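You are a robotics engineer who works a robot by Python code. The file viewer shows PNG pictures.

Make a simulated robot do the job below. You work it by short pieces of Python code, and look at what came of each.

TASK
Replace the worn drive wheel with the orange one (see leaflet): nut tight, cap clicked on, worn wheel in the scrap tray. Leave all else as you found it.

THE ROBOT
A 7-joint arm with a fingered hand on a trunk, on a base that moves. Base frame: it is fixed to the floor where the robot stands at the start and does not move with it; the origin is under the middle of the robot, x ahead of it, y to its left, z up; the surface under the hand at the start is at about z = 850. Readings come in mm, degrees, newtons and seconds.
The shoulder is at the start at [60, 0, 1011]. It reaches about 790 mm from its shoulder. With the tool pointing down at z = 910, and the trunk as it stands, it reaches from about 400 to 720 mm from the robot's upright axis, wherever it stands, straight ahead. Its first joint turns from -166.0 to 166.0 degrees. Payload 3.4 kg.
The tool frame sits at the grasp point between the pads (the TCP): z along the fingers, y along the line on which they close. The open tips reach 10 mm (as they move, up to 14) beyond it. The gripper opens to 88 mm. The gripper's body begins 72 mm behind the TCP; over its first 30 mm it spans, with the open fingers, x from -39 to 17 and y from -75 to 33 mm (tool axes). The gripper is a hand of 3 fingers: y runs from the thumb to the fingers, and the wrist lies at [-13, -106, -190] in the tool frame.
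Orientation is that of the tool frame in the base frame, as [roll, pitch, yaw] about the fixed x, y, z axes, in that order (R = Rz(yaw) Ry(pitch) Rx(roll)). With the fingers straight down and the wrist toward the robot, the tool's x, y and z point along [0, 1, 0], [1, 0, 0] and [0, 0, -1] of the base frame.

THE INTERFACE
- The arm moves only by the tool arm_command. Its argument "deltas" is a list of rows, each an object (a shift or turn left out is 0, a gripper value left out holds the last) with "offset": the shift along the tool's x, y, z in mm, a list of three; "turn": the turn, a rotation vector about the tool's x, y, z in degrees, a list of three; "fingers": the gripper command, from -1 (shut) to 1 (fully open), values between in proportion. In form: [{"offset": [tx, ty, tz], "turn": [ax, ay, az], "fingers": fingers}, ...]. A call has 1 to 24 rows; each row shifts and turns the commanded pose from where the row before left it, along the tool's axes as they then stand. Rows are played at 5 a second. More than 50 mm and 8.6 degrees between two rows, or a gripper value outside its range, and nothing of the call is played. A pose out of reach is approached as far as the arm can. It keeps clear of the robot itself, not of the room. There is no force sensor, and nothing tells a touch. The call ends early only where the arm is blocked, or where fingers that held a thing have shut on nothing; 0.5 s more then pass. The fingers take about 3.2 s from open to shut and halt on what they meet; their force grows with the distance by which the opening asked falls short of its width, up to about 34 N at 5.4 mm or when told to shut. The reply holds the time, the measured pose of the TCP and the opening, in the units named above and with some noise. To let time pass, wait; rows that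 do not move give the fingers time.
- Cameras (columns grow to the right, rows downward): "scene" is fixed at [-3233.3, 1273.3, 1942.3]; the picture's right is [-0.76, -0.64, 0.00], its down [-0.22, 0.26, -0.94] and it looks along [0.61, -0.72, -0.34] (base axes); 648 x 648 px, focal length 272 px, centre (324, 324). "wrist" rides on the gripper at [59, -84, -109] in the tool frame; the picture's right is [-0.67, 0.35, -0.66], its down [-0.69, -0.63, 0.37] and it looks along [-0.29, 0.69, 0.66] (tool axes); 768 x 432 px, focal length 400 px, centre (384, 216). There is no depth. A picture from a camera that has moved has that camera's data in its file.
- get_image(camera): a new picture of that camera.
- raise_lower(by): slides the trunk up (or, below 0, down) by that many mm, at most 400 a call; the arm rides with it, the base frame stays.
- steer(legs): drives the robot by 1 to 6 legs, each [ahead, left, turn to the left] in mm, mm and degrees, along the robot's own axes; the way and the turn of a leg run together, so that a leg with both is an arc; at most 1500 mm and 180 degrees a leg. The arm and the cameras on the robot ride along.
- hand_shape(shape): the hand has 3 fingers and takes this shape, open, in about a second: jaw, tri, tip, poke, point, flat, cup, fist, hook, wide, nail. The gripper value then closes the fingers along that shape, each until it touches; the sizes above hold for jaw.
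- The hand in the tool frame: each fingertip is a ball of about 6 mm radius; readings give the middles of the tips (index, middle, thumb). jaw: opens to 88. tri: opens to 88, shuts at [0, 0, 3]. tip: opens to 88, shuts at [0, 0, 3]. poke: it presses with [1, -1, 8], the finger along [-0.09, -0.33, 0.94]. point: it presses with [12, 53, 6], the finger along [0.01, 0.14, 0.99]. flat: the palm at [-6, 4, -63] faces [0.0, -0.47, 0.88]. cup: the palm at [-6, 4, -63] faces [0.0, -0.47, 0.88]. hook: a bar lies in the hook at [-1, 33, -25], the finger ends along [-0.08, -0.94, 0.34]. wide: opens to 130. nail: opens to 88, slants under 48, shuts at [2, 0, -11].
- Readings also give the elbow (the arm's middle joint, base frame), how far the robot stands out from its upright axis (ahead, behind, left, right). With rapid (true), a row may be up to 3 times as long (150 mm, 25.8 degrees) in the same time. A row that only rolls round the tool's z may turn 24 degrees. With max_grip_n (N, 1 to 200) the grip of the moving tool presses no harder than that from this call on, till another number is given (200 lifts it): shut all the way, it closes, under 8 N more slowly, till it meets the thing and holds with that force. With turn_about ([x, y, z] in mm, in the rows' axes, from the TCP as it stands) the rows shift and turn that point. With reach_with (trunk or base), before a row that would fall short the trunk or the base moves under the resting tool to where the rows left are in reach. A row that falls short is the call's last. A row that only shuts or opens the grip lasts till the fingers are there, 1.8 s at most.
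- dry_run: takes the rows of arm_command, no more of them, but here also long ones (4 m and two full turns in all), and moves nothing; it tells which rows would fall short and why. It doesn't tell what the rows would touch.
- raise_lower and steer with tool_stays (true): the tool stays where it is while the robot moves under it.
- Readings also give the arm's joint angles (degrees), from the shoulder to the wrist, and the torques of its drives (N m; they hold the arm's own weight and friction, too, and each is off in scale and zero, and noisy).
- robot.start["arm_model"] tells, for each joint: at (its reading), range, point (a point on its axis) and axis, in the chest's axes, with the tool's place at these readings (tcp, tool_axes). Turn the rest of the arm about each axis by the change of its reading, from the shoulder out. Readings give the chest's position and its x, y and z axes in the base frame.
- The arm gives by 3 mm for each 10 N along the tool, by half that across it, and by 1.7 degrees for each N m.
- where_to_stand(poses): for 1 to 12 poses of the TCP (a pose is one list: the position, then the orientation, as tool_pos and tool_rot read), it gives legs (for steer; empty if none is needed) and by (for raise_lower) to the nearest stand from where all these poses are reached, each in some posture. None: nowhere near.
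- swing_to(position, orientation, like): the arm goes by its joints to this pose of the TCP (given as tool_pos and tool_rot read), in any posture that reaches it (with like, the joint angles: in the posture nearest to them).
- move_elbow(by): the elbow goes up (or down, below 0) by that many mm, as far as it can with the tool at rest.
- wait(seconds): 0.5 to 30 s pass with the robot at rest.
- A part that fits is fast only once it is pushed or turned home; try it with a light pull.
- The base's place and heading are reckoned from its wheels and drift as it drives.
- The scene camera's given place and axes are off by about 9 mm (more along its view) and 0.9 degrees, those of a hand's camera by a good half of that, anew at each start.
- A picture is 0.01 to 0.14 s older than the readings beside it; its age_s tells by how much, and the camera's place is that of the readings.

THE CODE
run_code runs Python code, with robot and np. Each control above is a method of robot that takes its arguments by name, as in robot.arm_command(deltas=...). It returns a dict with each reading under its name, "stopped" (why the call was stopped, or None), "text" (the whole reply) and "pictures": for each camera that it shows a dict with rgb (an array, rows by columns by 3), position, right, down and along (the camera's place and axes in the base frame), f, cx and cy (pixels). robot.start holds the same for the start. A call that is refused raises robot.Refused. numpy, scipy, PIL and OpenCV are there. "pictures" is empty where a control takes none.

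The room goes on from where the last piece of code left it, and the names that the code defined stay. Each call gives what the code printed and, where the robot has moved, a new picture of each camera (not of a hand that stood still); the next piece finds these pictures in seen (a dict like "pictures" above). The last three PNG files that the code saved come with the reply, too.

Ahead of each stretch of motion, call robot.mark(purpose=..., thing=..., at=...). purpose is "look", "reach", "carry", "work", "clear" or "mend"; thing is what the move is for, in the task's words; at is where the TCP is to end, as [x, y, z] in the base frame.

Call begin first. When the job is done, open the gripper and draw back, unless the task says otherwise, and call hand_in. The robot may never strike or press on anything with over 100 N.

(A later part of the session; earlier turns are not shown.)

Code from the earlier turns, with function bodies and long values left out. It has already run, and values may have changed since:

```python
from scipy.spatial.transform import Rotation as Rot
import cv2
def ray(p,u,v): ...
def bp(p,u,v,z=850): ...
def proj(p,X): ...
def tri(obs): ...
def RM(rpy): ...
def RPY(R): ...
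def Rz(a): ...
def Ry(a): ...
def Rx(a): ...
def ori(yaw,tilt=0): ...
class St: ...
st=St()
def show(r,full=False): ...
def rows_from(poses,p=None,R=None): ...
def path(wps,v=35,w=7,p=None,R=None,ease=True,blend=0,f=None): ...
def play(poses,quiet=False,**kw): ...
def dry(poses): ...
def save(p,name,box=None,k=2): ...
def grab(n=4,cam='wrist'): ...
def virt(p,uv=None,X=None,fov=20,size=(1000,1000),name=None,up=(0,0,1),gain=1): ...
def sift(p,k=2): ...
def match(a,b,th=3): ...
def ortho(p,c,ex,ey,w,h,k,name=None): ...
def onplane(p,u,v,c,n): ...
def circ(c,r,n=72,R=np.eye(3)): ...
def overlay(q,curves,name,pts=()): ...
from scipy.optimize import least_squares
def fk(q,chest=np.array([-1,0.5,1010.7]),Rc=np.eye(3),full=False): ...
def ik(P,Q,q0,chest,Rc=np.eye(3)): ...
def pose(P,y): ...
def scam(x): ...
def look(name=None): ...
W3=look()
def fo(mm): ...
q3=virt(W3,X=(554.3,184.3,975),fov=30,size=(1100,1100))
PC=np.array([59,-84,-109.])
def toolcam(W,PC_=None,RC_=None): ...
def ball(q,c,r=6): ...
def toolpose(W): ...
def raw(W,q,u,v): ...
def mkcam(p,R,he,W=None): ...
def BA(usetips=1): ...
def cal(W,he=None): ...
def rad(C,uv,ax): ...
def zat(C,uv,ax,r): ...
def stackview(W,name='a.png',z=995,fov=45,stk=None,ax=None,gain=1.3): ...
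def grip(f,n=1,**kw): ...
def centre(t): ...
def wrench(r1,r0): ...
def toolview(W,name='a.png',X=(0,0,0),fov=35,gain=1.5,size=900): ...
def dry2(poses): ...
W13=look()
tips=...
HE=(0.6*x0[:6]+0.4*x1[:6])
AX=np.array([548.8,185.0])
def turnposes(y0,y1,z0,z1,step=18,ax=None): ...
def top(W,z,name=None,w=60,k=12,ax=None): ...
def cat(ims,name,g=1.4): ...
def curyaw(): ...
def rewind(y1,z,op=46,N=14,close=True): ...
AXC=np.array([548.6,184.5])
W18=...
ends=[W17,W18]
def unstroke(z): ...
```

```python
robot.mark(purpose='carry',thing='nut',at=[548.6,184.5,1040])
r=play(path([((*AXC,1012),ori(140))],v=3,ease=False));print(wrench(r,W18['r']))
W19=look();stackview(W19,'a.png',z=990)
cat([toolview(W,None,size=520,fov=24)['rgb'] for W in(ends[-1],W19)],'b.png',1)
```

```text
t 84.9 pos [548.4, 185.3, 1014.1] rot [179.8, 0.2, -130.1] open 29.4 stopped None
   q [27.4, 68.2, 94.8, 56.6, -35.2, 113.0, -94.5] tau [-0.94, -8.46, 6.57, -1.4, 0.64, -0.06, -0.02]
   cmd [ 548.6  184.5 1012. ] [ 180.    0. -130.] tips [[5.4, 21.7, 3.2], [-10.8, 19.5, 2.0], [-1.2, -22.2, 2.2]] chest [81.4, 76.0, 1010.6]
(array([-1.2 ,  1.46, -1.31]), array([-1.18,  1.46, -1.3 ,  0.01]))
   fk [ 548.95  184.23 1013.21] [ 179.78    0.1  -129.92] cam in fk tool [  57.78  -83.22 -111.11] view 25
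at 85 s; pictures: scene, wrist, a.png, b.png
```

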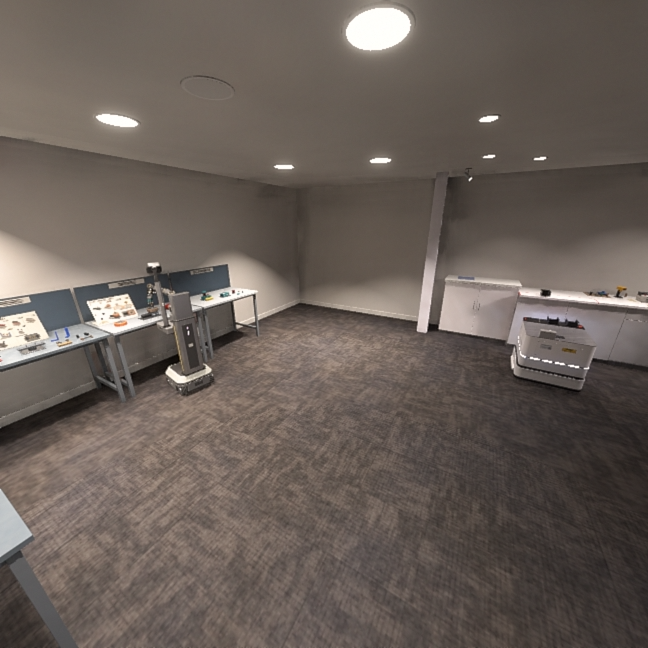

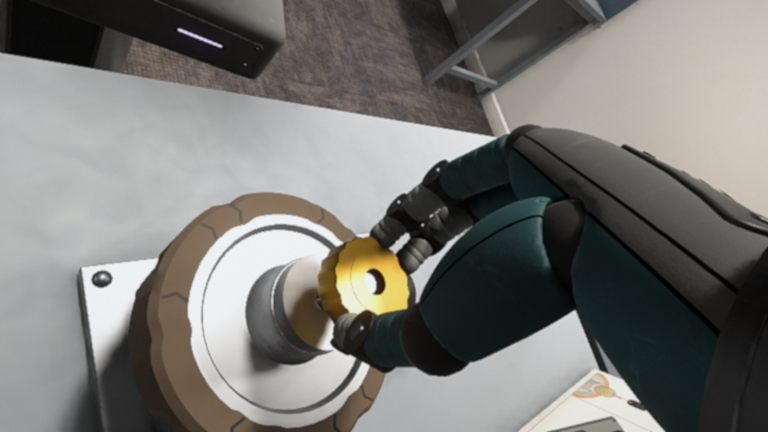

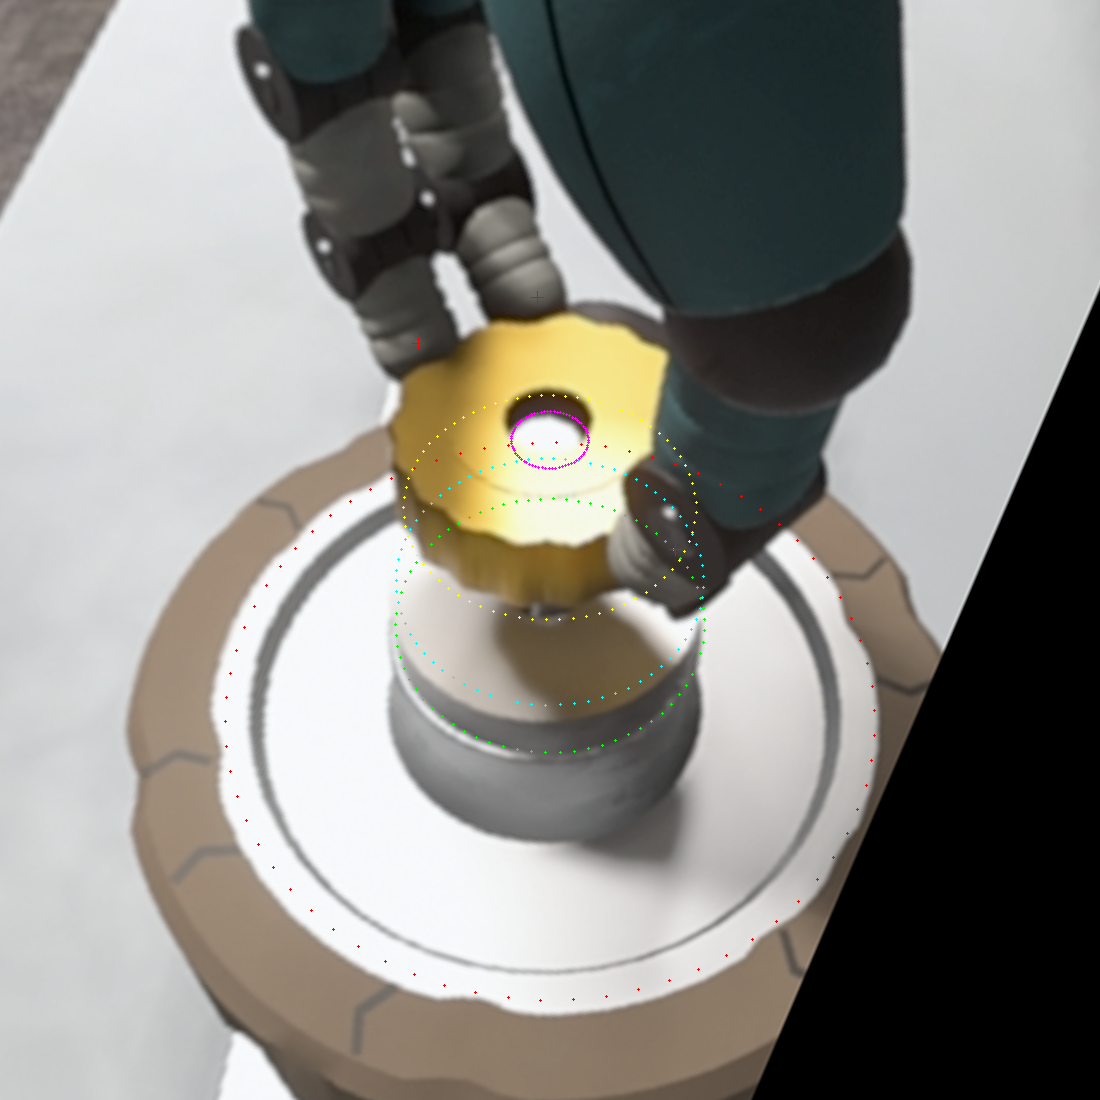

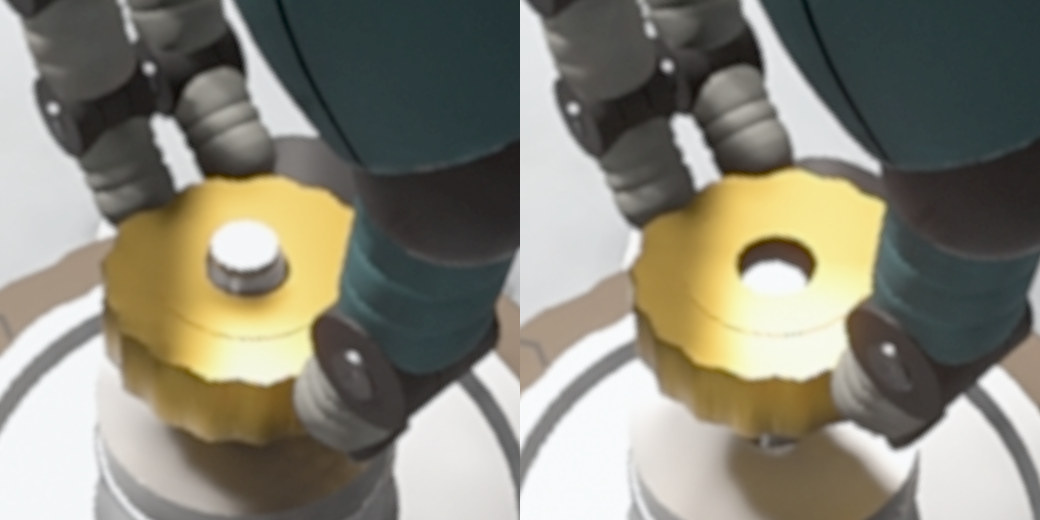

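```python
NUT=np.array([505,-15.]);NUTY=-15
robot.mark(purpose='carry',thing='nut',at=[505,-15,863])
ps=path([((*AXC,1036),ori(130))],v=8,ease=False)
ps+=path([((545,170,1048),ori(105)),((525,70,1030),ori(40)),((*NUT,920),ori(NUTY)),((*NUT,872),ori(NUTY))],v=30,w=8.4,blend=1.2,p=ps[-1][0],R=ps[-1][1],ease=False)
print(len(ps),dry(ps))
r=play(ps,max_grip_n=12)
W20=look();toolview(W20,'a.png')
```

```text
22 every row is in reach
fingertips at the last pose, as now bent (base frame): [[526.0, -14.0, 871.0], [521.0, -29.0, 871.0], [483.0, -9.0, 872.0]]
t 90.4 pos [503.3, -12.8, 874.4] rot [180.0, 0.1, 75.3] open 30.4 stopped None
   q [100.7, 3.3, 85.0, 137.8, -23.0, 5.3, 20.1] tau [-0.1, -0.84, 0.67, -4.25, -0.04, -0.37, 0.0]
   cmd [505. -15. 872.] [180.   0.  75.] tips [[5.3, 22.1, 2.7], [-9.0, 20.4, 3.4], [0.7, -22.1, 3.0]] chest [80.8, 76.0, 1010.6]
   fk [504.11 -15.   872.44] [-179.95    0.01   75.29] cam in fk tool [  60.13  -84.87 -111.09] view 26
at 90 s; pictures: scene, wrist, a.png
```

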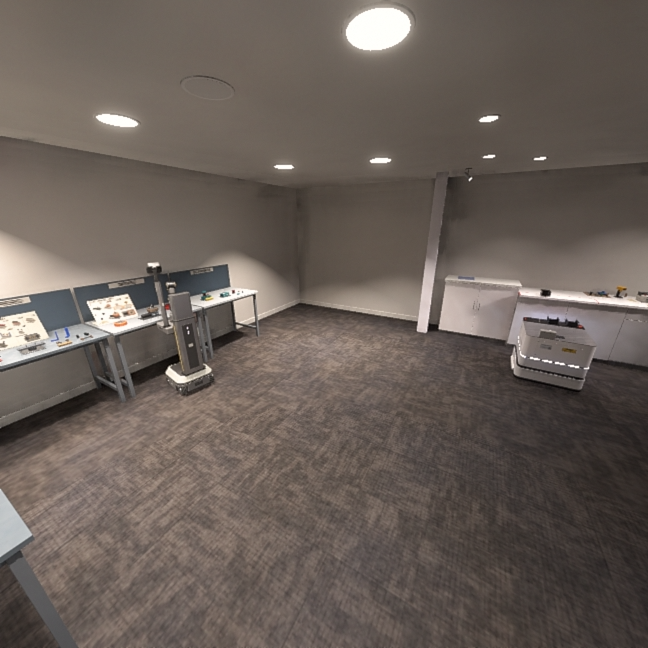

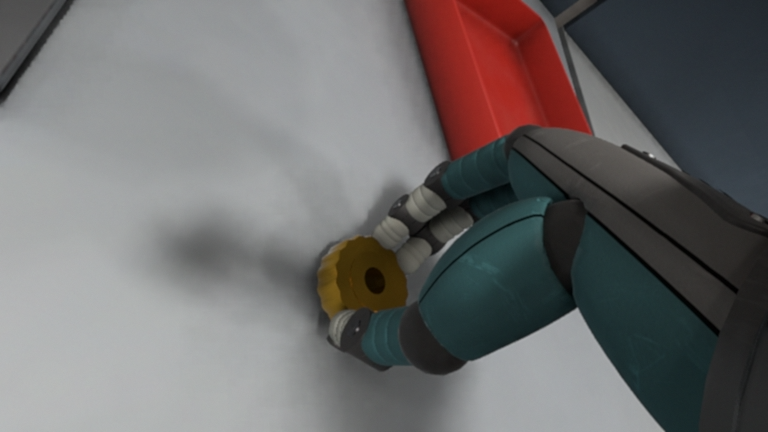

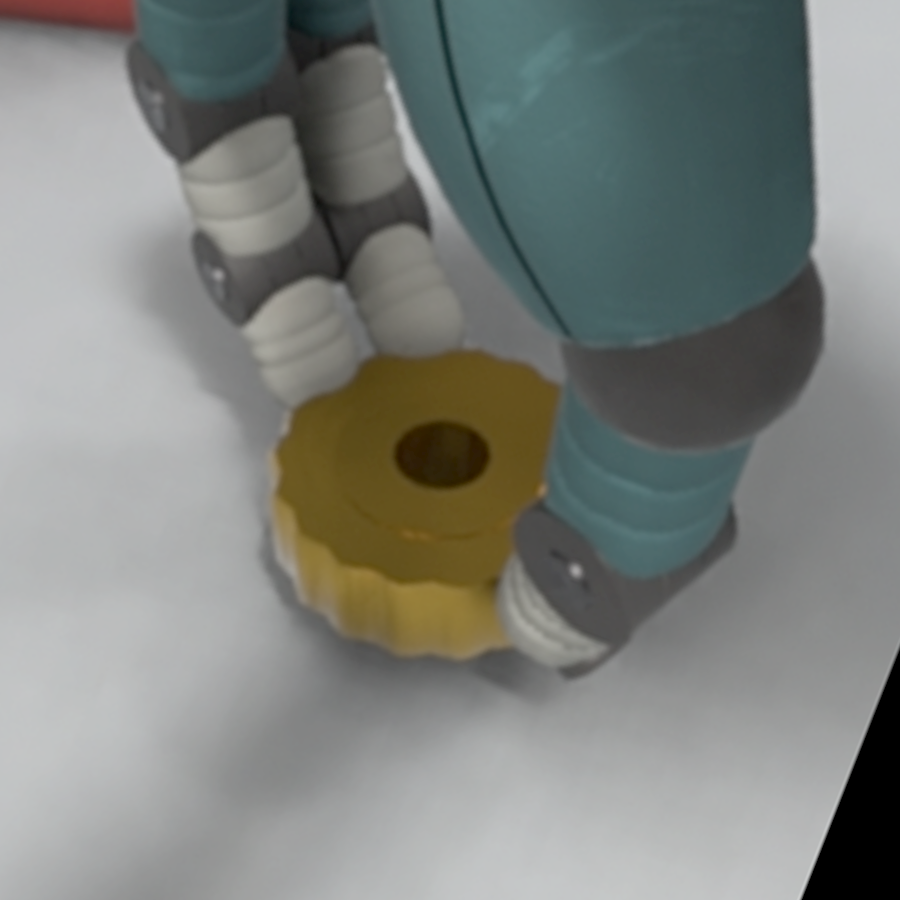

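```python
print(toolpose(W20)[0],toolpose(W19)[0])
st.p=st.p+[-0.8,1.2,1.8]
r=play(path([((*NUT,862.5),ori(NUTY))],v=5,ease=False));print(wrench(r,W20['r']))
W21=look()
cat([toolview(W,None,size=600,fov=28)['rgb'] for W in(W20,W21)],'b.png',1)
```

```text
[503.47 -13.31 874.53] [ 548.91  185.49 1014.69]
t 91.6 pos [506.0, -15.5, 865.7] rot [179.7, 0.1, 75.3] open 31.5 stopped None
   q [70.0, 4.2, 54.3, 137.5, -37.3, 3.5, 34.3] tau [-1.11, -1.31, 0.32, -1.44, -0.06, 0.05, -0.02]
   cmd [505.  -15.  862.5] [-180.    0.   75.] tips [[4.8, 21.5, 3.1], [-9.5, 20.4, 2.6], [-0.7, -23.2, 1.9]] chest [78.4, 77.7, 1010.9]
(array([-4.19,  2.28, -0.03]), array([-4.36,  2.37,  0.16,  0.03]))
   fk [507.67 -15.89 863.87] [179.83   0.01  75.29] cam in fk tool [  60.44  -85.92 -110.81] view 27
at 92 s; pictures: scene, wrist, b.png
```

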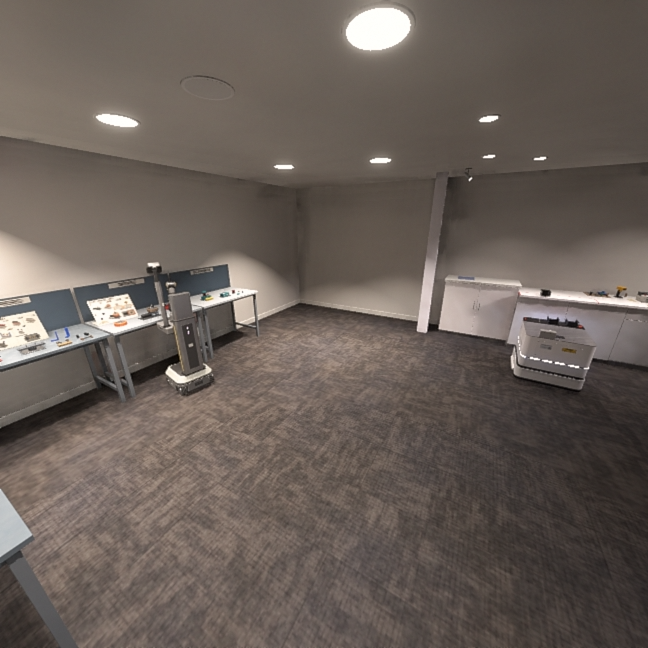

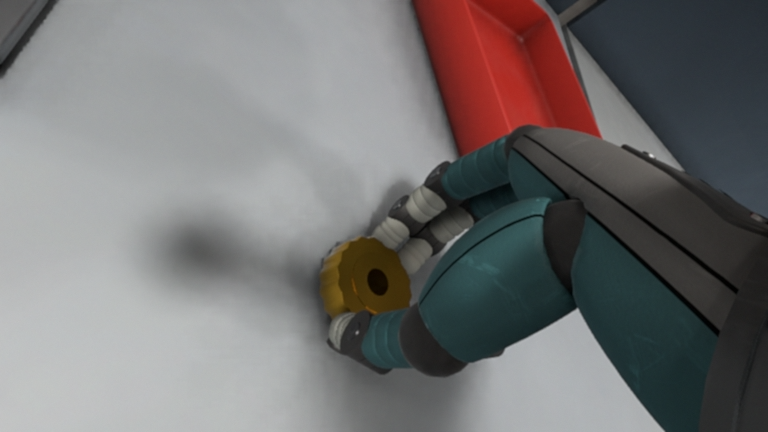

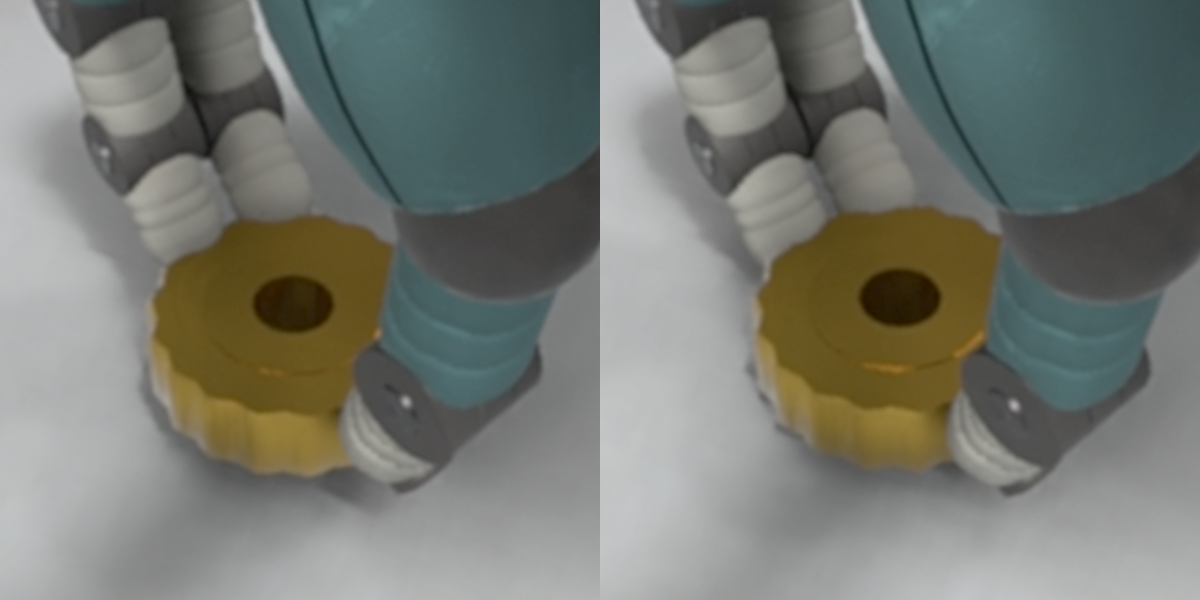

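```python
robot.mark(purpose='clear',thing='nut',at=[505,-15,915])
r=play([[st.p+[0,0,1.5],st.R.copy(),None],[st.p+[0,0,1.5],st.R.copy(),fo(54)]])
W22=look();toolview(W22,'b.png')
robot.mark(purpose='reach',thing='washer',at=[548.8,185,983])
ps=path([((*NUT,915),ori(-15)),((525,70,1040),ori(-15)),((*AX,1045),ori(-15)),((*AX,1000),ori(-15))],v=30,blend=.8)
r=play(ps)
W23=look();STK=((958.3,48.5),(975,21),(983,20),(1011,4.5));q23=stackview(W23,'a.png',z=985)
```

```text
t 93.2 pos [505.3, -14.4, 864.7] rot [180.0, 0.1, 75.3] open 53.8 stopped None
   q [71.7, 4.3, 55.8, 137.6, -36.5, 3.6, 33.1] tau [-0.35, -2.42, 0.34, -3.76, -0.01, -0.3, -0.03]
   cmd [505. -15. 864.] [-180.    0.   75.] tips [[5.7, 33.1, 3.3], [-10.0, 31.7, 2.9], [0.0, -33.6, 2.8]] chest [79.2, 77.6, 1011.9]
   fk [506.36 -16.77 863.28] [180.     0.12  75.4 ] cam in fk tool [  58.7   -85.07 -110.64] view 28
t 97.0 pos [549.7, 184.1, 999.0] rot [180.0, 0.2, 75.1] open 54.4 stopped None
   q [100.2, 3.0, 123.5, 113.4, -36.4, 43.3, 58.9] tau [-0.27, 2.14, 0.11, -4.64, -0.33, -0.25, 0.03]
   cmd [ 548.8  185.  1000. ] [180.   0.  75.] tips [[5.7, 33.1, 3.3], [-9.9, 33.1, 3.9], [0.0, -33.6, 2.8]] chest [79.2, 77.9, 1011.4]
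   fk [550.37 182.89 998.49] [-179.87    0.07   75.18] cam in fk tool [  60.61  -86.22 -109.48] view 29
at 97 s; pictures: scene, wrist, b.png, a.png
```

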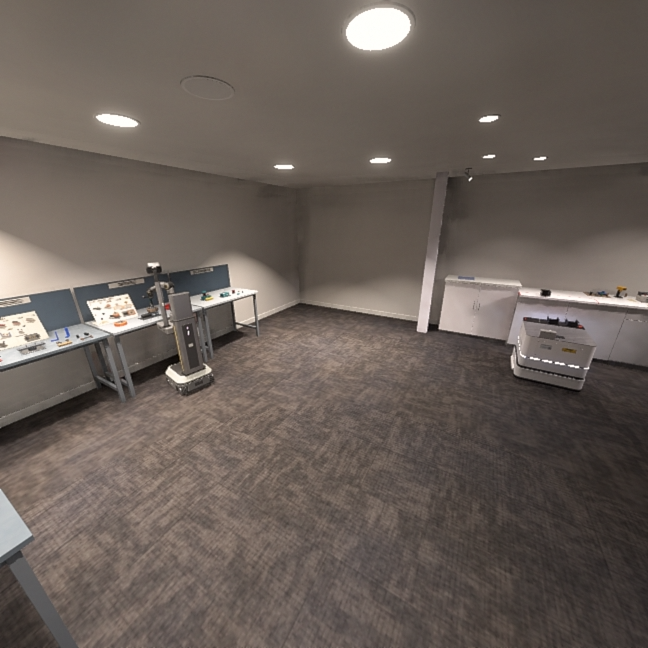

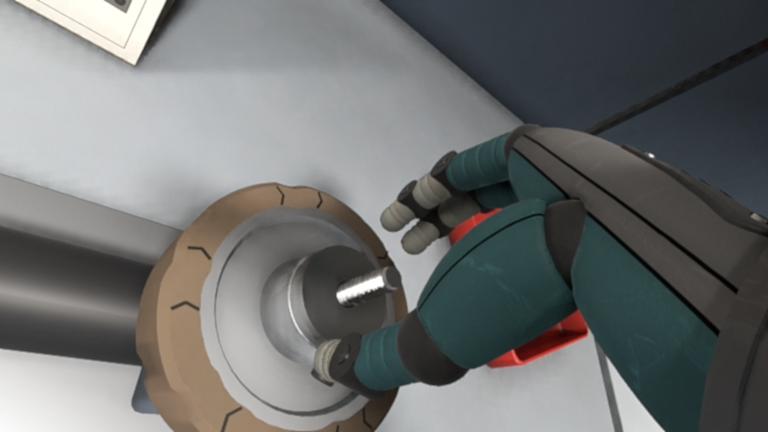

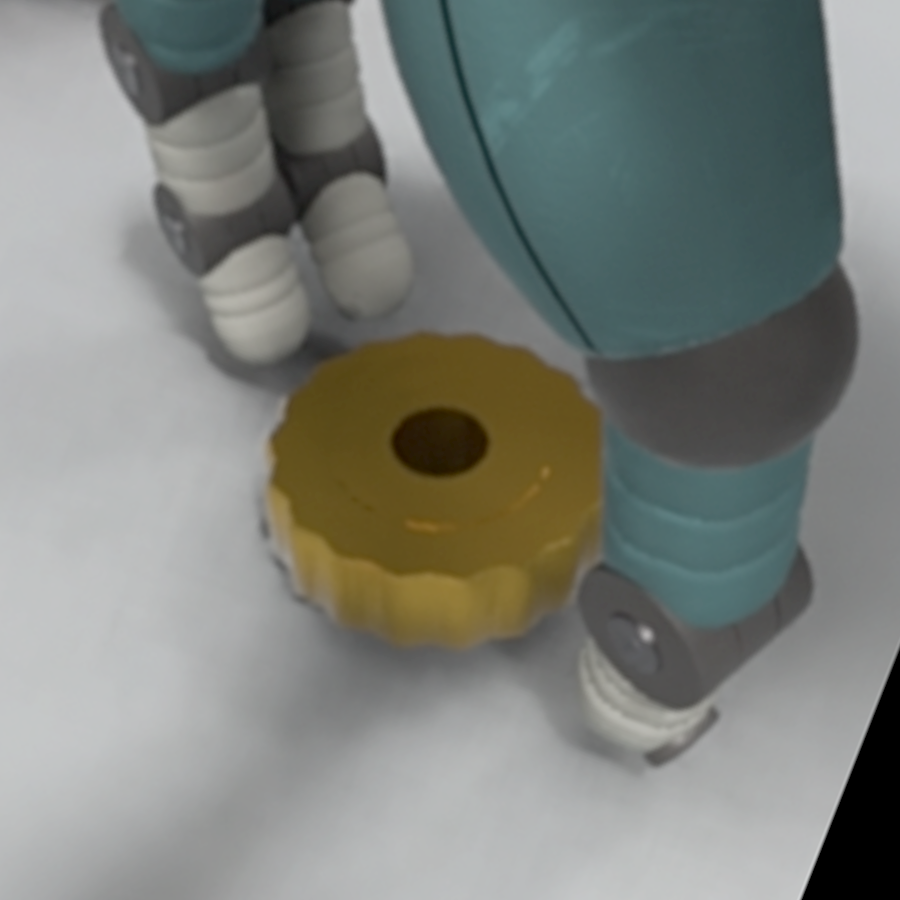

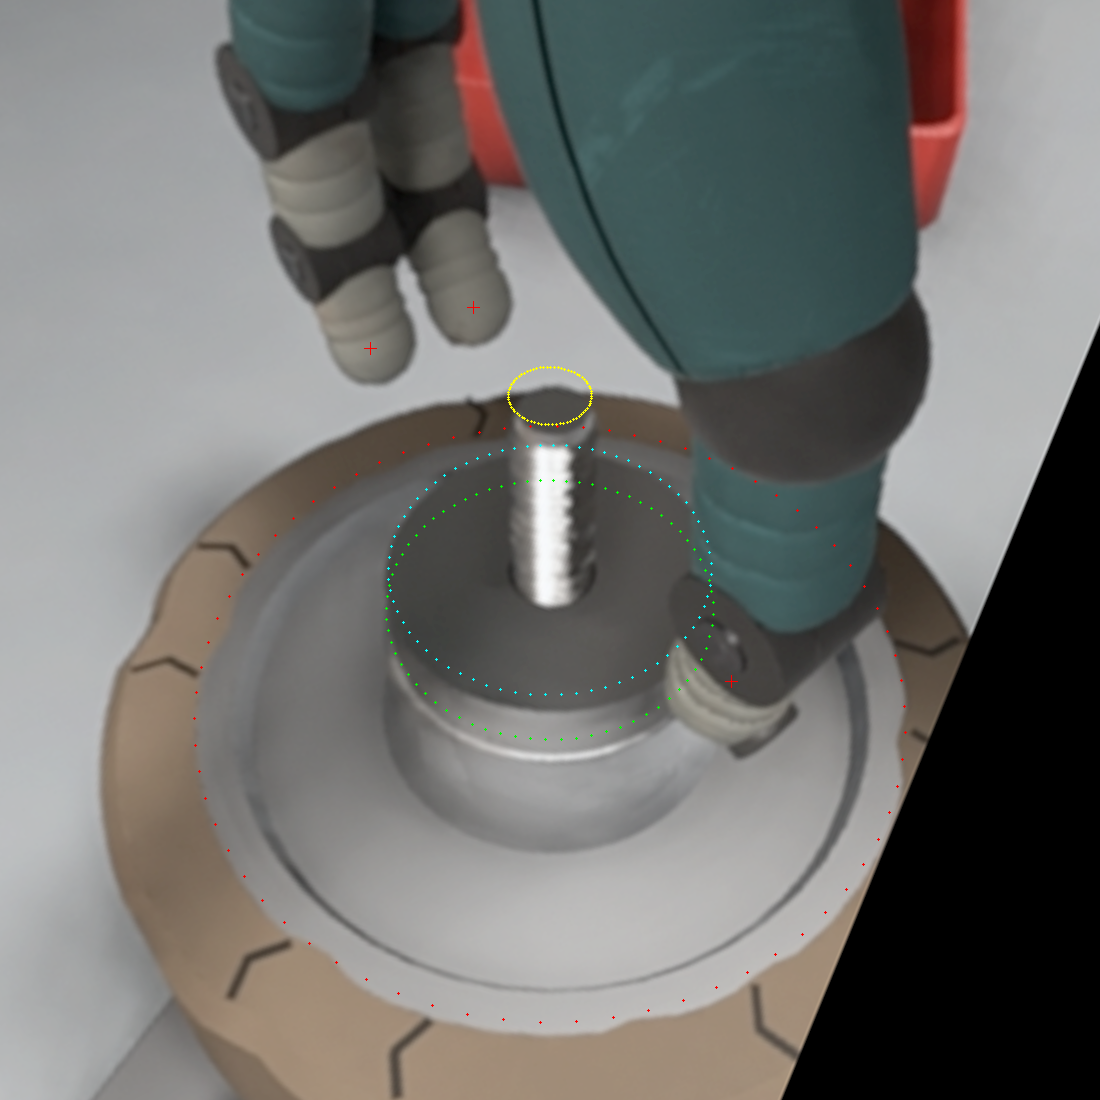

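```python
near=[W for W in st.views if np.linalg.norm(np.array(W['r']['tool_pos'][:2])-AX)<80]
print(len(near))
cat([top(W,958.5,w=140,k=3.5) for W in(W3,W13,W23)],'a.png')
print(toolpose(W23)[0],W23['position']-toolpose(W23)[1]@PC)
cr=[(600.7,198.5),(591.4,217.8),(549.7,238.9),(528.4,234.9),(591.9,152.5),(511.7,145.7)]+[tuple(bp(cal(W3),*raw(W3,q3,*uv),958.5)[:2]) for uv in((413,988),(778,922),(925,639))]
print(np.array(cr))
def patch(C,X,w,k=6):
    im=ortho(C,X,(1,0,0),(0,1,0),w,w,k).astype(np.float32);g=np.log(im.mean(2)+5)
    return np.clip(cv2.medianBlur((g*40).astype(np.uint8),15).astype(np.float32)/40-g,0,None),im
obs=[]
for j,c in enumerate(cr):
    X=np.array([*c,958.5]);T,_=patch(cal(W3),X,9)
    for i,W in enumerate(near):
        C=cal(W);uv=proj(C,X)
        if not(10<uv[0]<758 and 10<uv[1]<420): continue
        Pm,im=patch(C,X,19);m=cv2.matchTemplate(Pm,T,cv2.TM_CCOEFF_NORMED);_,mx,_,lc=cv2.minMaxLoc(m)
        d=(np.array(lc)-30)/6
        if mx>.75: obs.append((i,j,proj(C,X+[*d,0])))
print(len(obs),np.bincount([o[0] for o in obs]))
```

```text
22
[549.23 184.51 999.06] [548.76 184.91 999.13]
[[600.7  198.5 ]
 [591.4  217.8 ]
 [549.7  238.9 ]
 [528.4  234.9 ]
 [591.9  152.5 ]
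 [511.7  145.7 ]
 [498.54 205.56]
 [502.14 159.02]
 [541.   131.7 ]]
119 [9 5 6 6 7 6 4 5 6 6 4 5 5 5 5 5 5 5 4 5 5 6]
at 97 s; pictures: a.png
```

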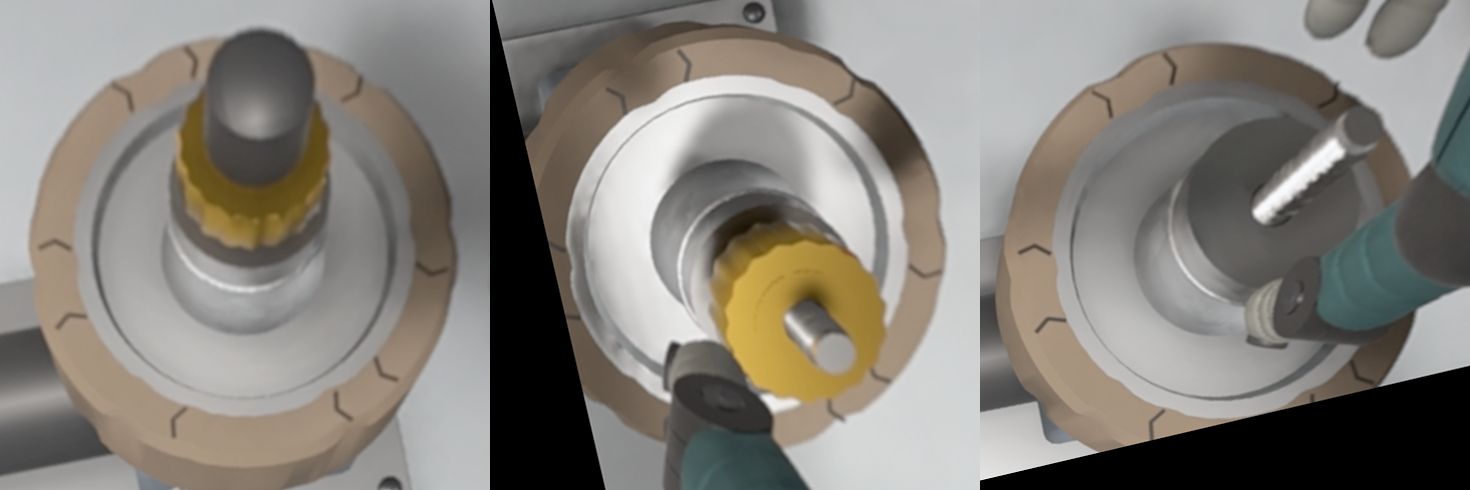

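```python
tips+=[((5.4,32.8,3.5),raw(cal(W23),q23,375,344),1.5),((-9.5,32.7,3.4),raw(cal(W23),q23,473,307),1.5)]
def BA2():
    TP=[toolpose(W) for W in near];n=len(near)
    def cams(x):
        return [mkcam(p+d[:3],Rot.from_rotvec(np.radians(d[3:6])).as_matrix()@R,x[:6],W) for (p,R),d,W in zip(TP,x[25:].reshape(-1,7),near)]
    def f(x):
        C=cams(x);X=np.c_[x[7:25].reshape(-1,2),np.full(9,x[6])];D=x[25:].reshape(-1,7);c=np.r_[AX,0]
        res=[(proj(C[i],c+Rz(D[i,6])@(X[j]-c))-uv)/.35 for i,j,uv in obs]
        c0=mkcam(np.zeros(3),np.eye(3),x[:6])
        res+=[(proj(c0,T)-uv)/sg for T,uv,sg in tips if sg<3]
        res+=[x[:3]/3.5,(x[3:6]-[.35,-.05,-.14])/.25,(D/[.5,.5,.5,.07,.07,.07,.3]).ravel()]
        return np.concatenate(res)
    o=least_squares(f,np.r_[HE,958.5,np.ravel(cr),np.zeros(7*n)],loss='soft_l1',max_nfev=25,x_scale='jac')
    cov=np.linalg.inv(o.jac.T@o.jac);x=o.x
    print('he',x[:6],'z',x[6],'sd',np.sqrt(np.diag(cov))[:7],o.cost,len(o.fun));print(x[25:].reshape(-1,7))
    X=x[7:25].reshape(-1,2);c=least_squares(lambda c:np.linalg.norm(X-c[:2],axis=1)-c[2],[555,186,53]);print('centre',c.x,c.fun)
    c0=mkcam(np.zeros(3),np.eye(3),x[:6]);print(np.array([proj(c0,T)-uv for T,uv,sg in tips]).T)
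    return x,cams(x),c.x
x2,C2,cc=BA2()
C=C2[-1];ax=cc[:2]
for k,uv in dict(washL=(386,590),hubL=(385,710),studL=(511,440),studR=(597,440),studTop=(554,412),holeL=(507,572),holeR=(598,572)).items(): print(k,np.round(rad(C,raw(cal(W23),q23,*uv),ax),1))
for k,(u,v,r_) in dict(washtop=(553,711,20),hl=(553,757,20.5),hubbase=(553,853,23),hole=(553,608,5.3)).items(): print(k,zat(C,raw(cal(W23),q23,u,v),ax,r_))
```

```text
he [-0.09 -4.25 -2.59  0.57 -0.13 -0.22] z 956.8265011798692 sd [0.57 0.64 0.64 0.08 0.07 0.22 0.57] 27.15496173650369 418
[[-0.06 -0.06 -0.28 -0.    0.02  0.   -0.02]
 [ 0.03 -0.19  0.31 -0.01 -0.    0.   -0.02]
 [ 0.08  0.59 -0.15  0.01 -0.01  0.   -0.06]
 [-0.55 -0.14  0.08 -0.01  0.01 -0.    0.01]
 [-0.39  0.18  0.8   0.    0.01 -0.    0.  ]
 [ 0.31  0.21 -0.06  0.01 -0.    0.   -0.06]
 [ 0.06 -0.28  0.16 -0.   -0.   -0.    0.02]
 [-0.2   0.2  -0.36  0.02 -0.    0.   -0.01]
 [ 0.38 -1.   -0.27  0.    0.01 -0.    0.02]
 [-0.05 -0.01 -0.05 -0.    0.01 -0.    0.04]
 [-0.63 -0.18  0.16 -0.01  0.01 -0.    0.01]
 [ 0.03 -0.02 -0.86 -0.    0.    0.   -0.07]
 [-0.78 -0.6  -0.    0.   -0.    0.   -0.03]
 [-0.03  0.12  0.16  0.   -0.   -0.01  0.1 ]
 [ 0.06  0.42  0.1  -0.01 -0.01  0.   -0.01]
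 [-0.3   0.13  0.11  0.    0.   -0.    0.  ]
 [ 0.03  0.52 -0.68 -0.   -0.01  0.   -0.01]
 [ 0.66 -0.04 -0.2   0.   -0.01 -0.    0.06]
 [ 0.69  0.05  0.21 -0.01 -0.   -0.    0.02]
 [ 0.32 -0.27  0.08  0.   -0.   -0.    0.03]
 [-0.15  0.07 -0.07 -0.   -0.    0.   -0.01]
 [ 0.39 -0.05  0.68 -0.01 -0.02  0.   -0.01]]
centre [547.89 184.78  54.03] [-0.21 -0.09  0.04  0.08  0.25  0.14  0.2  -0.47  0.06]
[[-1.39  0.59  2.66  0.28  0.14  4.95 -0.63 -0.13 -0.11  0.09 -0.65  0.66]
 [-0.36  0.42  1.57 -0.59 -2.03 -5.51  0.09 -0.73  0.7   1.   -0.41 -0.74]]
washL [ 21.3 982.9]
hubL [ 23.9 957.7]
studL [   5.3 1005.2]
studR [   4.4 1005.2]
studTop [   0.5 1009.3]
holeL [  6.2 981.8]
holeR [  5.2 981.9]
washtop 980.416432753924
hl 970.9594567824727
hubbase 950.7550477718764
hole 980.9112534386226
at 97 s; pictures: none, as the robot has not moved
```

```python
HE=x2[:6].copy();AX=cc[:2].copy()
STK=((956.5,48.7),(972,21.3),(981.5,20.7),(1009.3,4.3))
st.p=st.p+[0.6,-0.3,-0.2]
robot.mark(purpose='reach',thing='washer',at=[547.9,184.8,982])
ps=path([((*AX,982),ori(-15))],v=7,ease=False)
r=play(ps+[[ps[-1][0],ps[-1][1],-1]],max_grip_n=10);print(centre(r['fingertips']))
W24=look();stackview(W24,'a.png',z=985);
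```

```text
t 99.6 pos [548.7, 183.7, 981.7] rot [180.0, 0.2, 75.0] open 33.2 stopped None
   q [99.9, 1.2, 122.5, 115.7, -36.5, 39.9, 60.3] tau [-0.99, 2.27, 1.02, -4.87, -0.08, -0.4, 0.07]
   cmd [547.89 184.78 982.  ] [-180.    0.   75.] tips [[6.5, 22.0, 3.6], [-9.0, 21.1, 3.5], [0.2, -26.3, 3.2]] chest [79.2, 77.7, 1011.4]
[ 0.1  -1.73 24.57]
   fk [549.51 183.08 980.97] [-179.94    0.16   75.24] cam in fk tool [  60.06  -85.11 -109.41] view 30
at 100 s; pictures: scene, wrist, a.png
```

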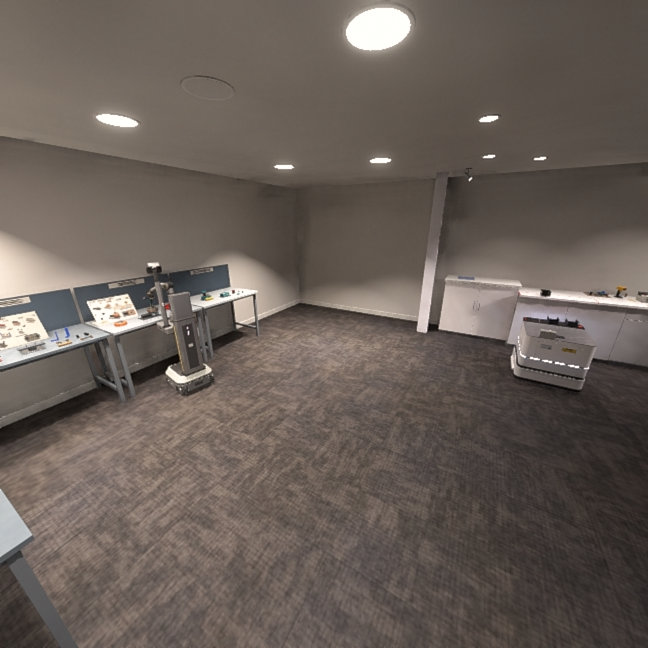

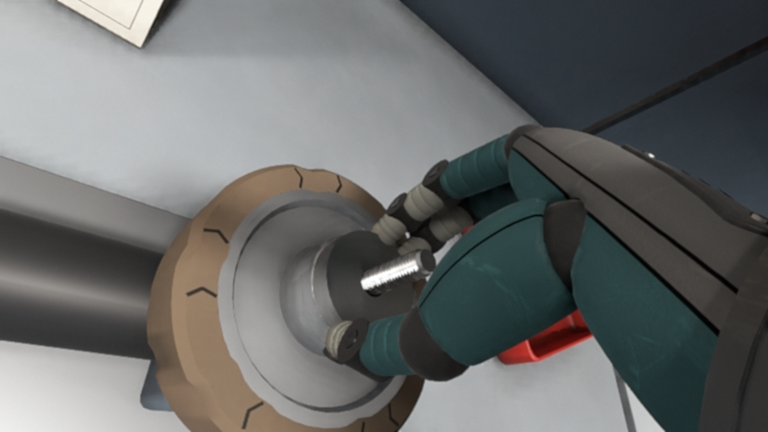

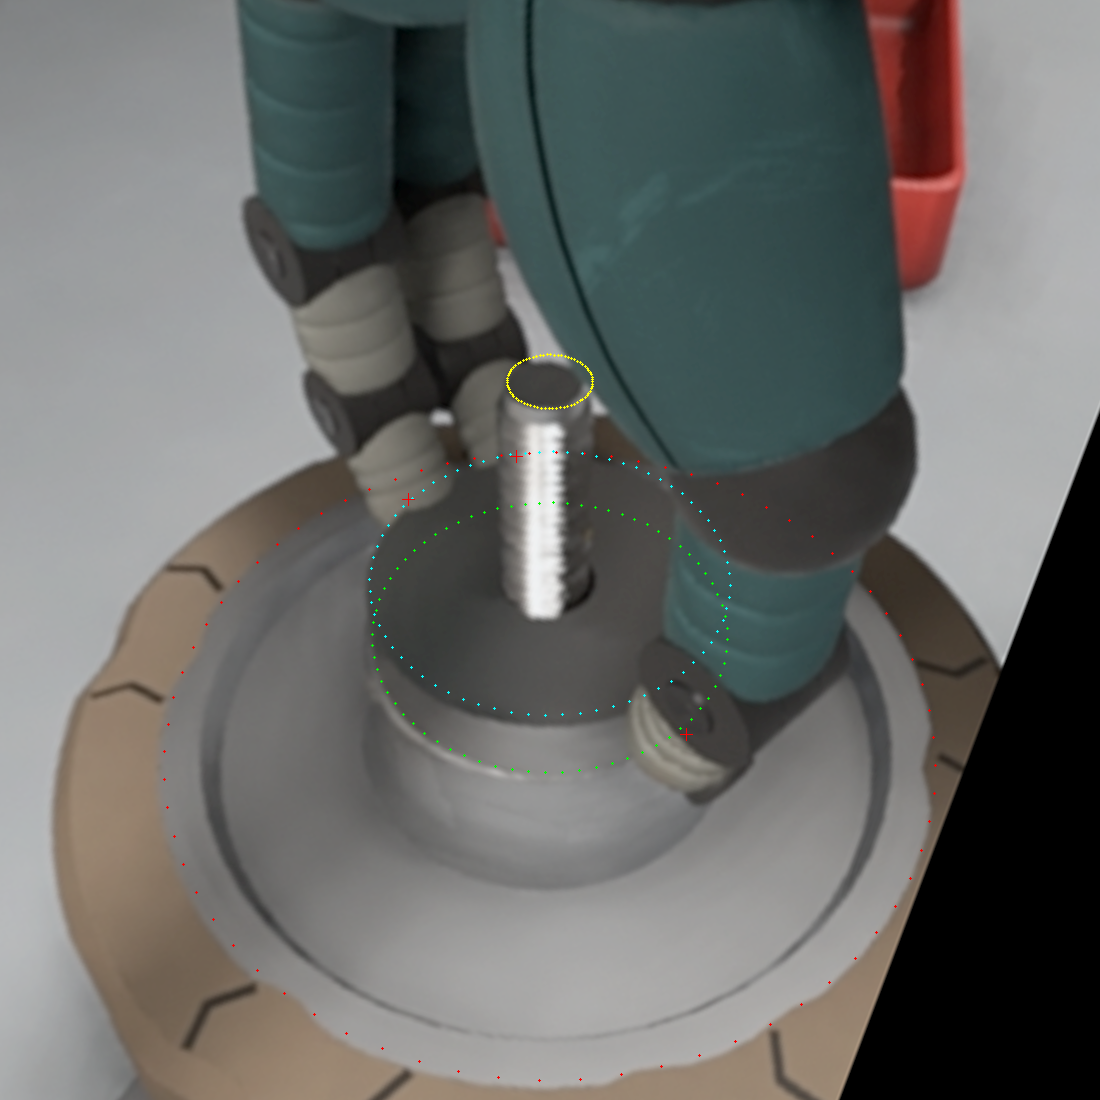

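```python
robot.mark(purpose='carry',thing='washer',at=[525,-160,861])
st.p=st.p+[0.6,-0.5,0]
r=play(path([((*AX,986),ori(-15)),((*AX,1030),ori(-15))],v=6));print(centre(r['fingertips']))
W25=look();stackview(W25,'a.png',z=1010);
cat([toolview(W,None,size=600,fov=28)['rgb'] for W in(W24,W25)],'b.png',1)
```

```text
t 102.0 pos [547.5, 185.9, 1030.8] rot [180.0, 0.1, 75.1] open 32.1 stopped None
   q [97.4, 6.5, 123.2, 109.4, -37.7, 49.8, 57.9] tau [-0.46, 1.93, 0.78, -5.58, -0.3, -0.21, -0.06]
   cmd [ 547.89  184.78 1030.  ] [180.   0.  75.] tips [[5.1, 21.5, 3.4], [-9.1, 19.6, 2.8], [0.6, -25.7, 2.3]] chest [79.2, 77.9, 1011.4]
[ 1.01 -1.92 23.78]
   fk [ 548.55  185.29 1030.14] [-179.97    0.01   75.28] cam in fk tool [  59.65  -85.48 -111.12] view 31
at 102 s; pictures: scene, wrist, a.png, b.png
```

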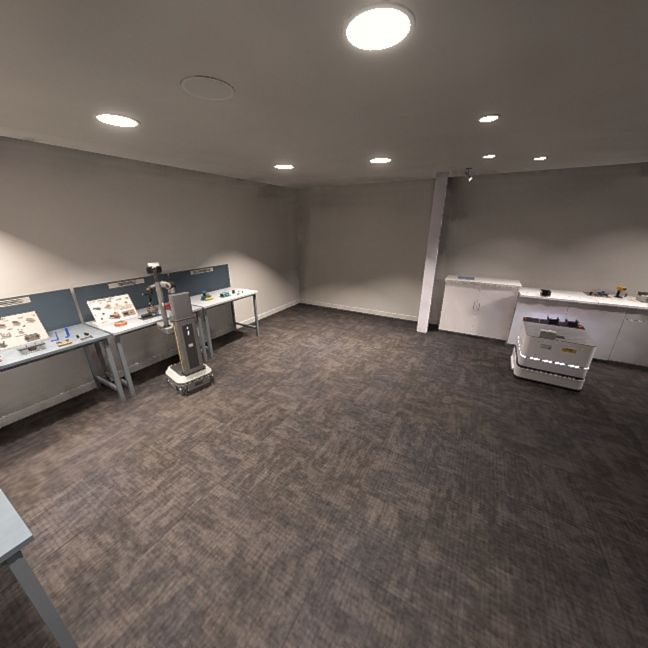

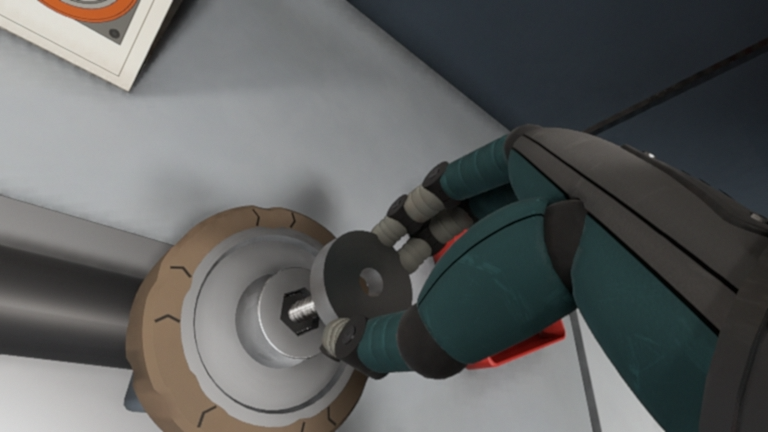

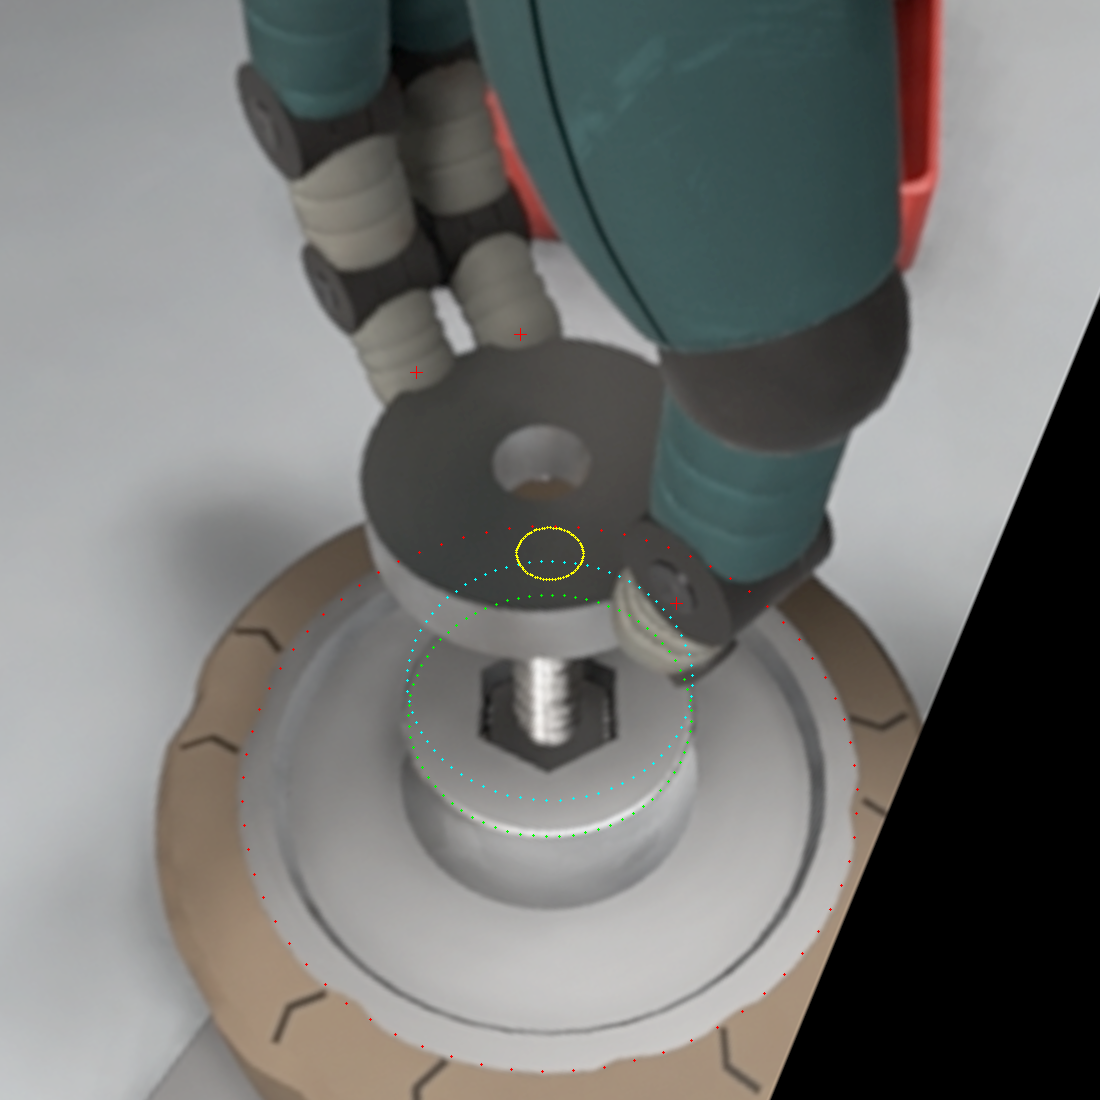

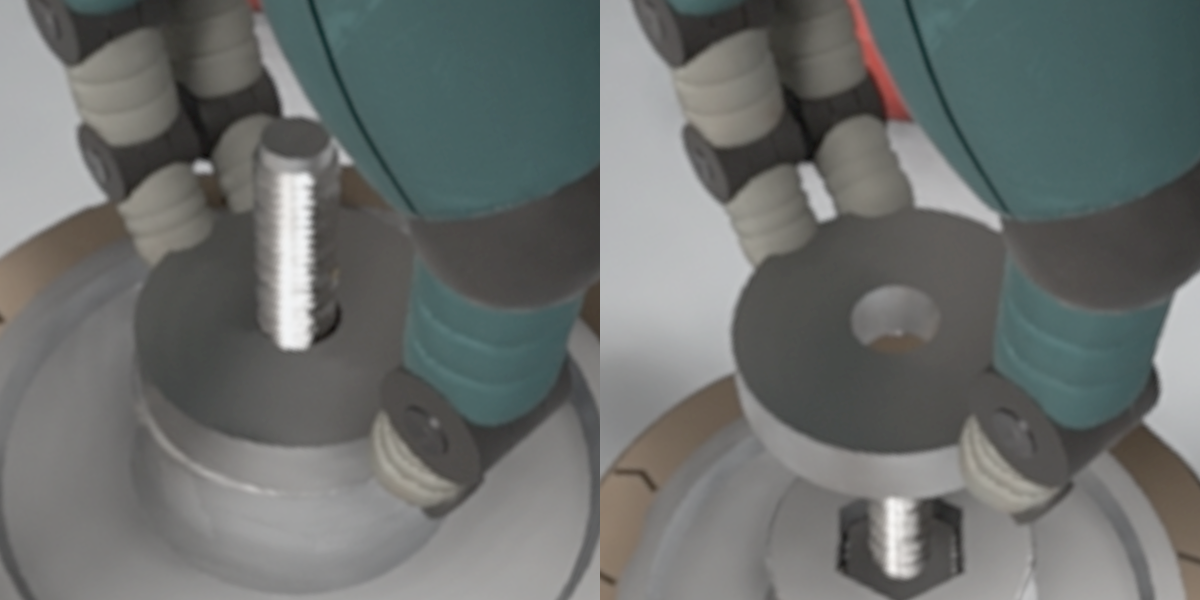

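```python
WSH=np.array([525,-160.]);WSHY=-30
ps=path([((540,60,1025),ori(-20)),((*WSH,925),ori(WSHY)),((*WSH,872),ori(WSHY))],v=28,blend=1.3)
ps+=path([((*WSH,861.5),ori(WSHY))],v=4,ease=False,p=ps[-1][0],R=ps[-1][1])
r=play(ps);print(centre(r['fingertips']))
W26=look()
cat([toolview(W,None,size=600,fov=28)['rgb'] for W in(W25,W26)],'b.png',1)
```

```text
t 106.3 pos [523.6, -159.6, 864.0] rot [179.9, -0.1, 60.1] open 31.8 stopped None
   q [90.3, 31.2, 63.3, 120.0, -78.5, 21.5, 59.5] tau [-0.76, -4.76, 3.38, -3.6, -0.21, -0.32, 0.02]
   cmd [ 525.  -160.   861.5] [180.   0.  60.] tips [[5.1, 21.5, 3.4], [-9.1, 19.6, 2.8], [-0.4, -25.3, 4.0]] chest [79.2, 77.2, 1012.0]
[ 0.98 -1.74 23.6 ]
   fk [ 524.66 -160.64  861.38] [179.95  -0.08  60.22] cam in fk tool [  58.53  -86.02 -111.42] view 32
at 106 s; pictures: scene, wrist, b.png
```

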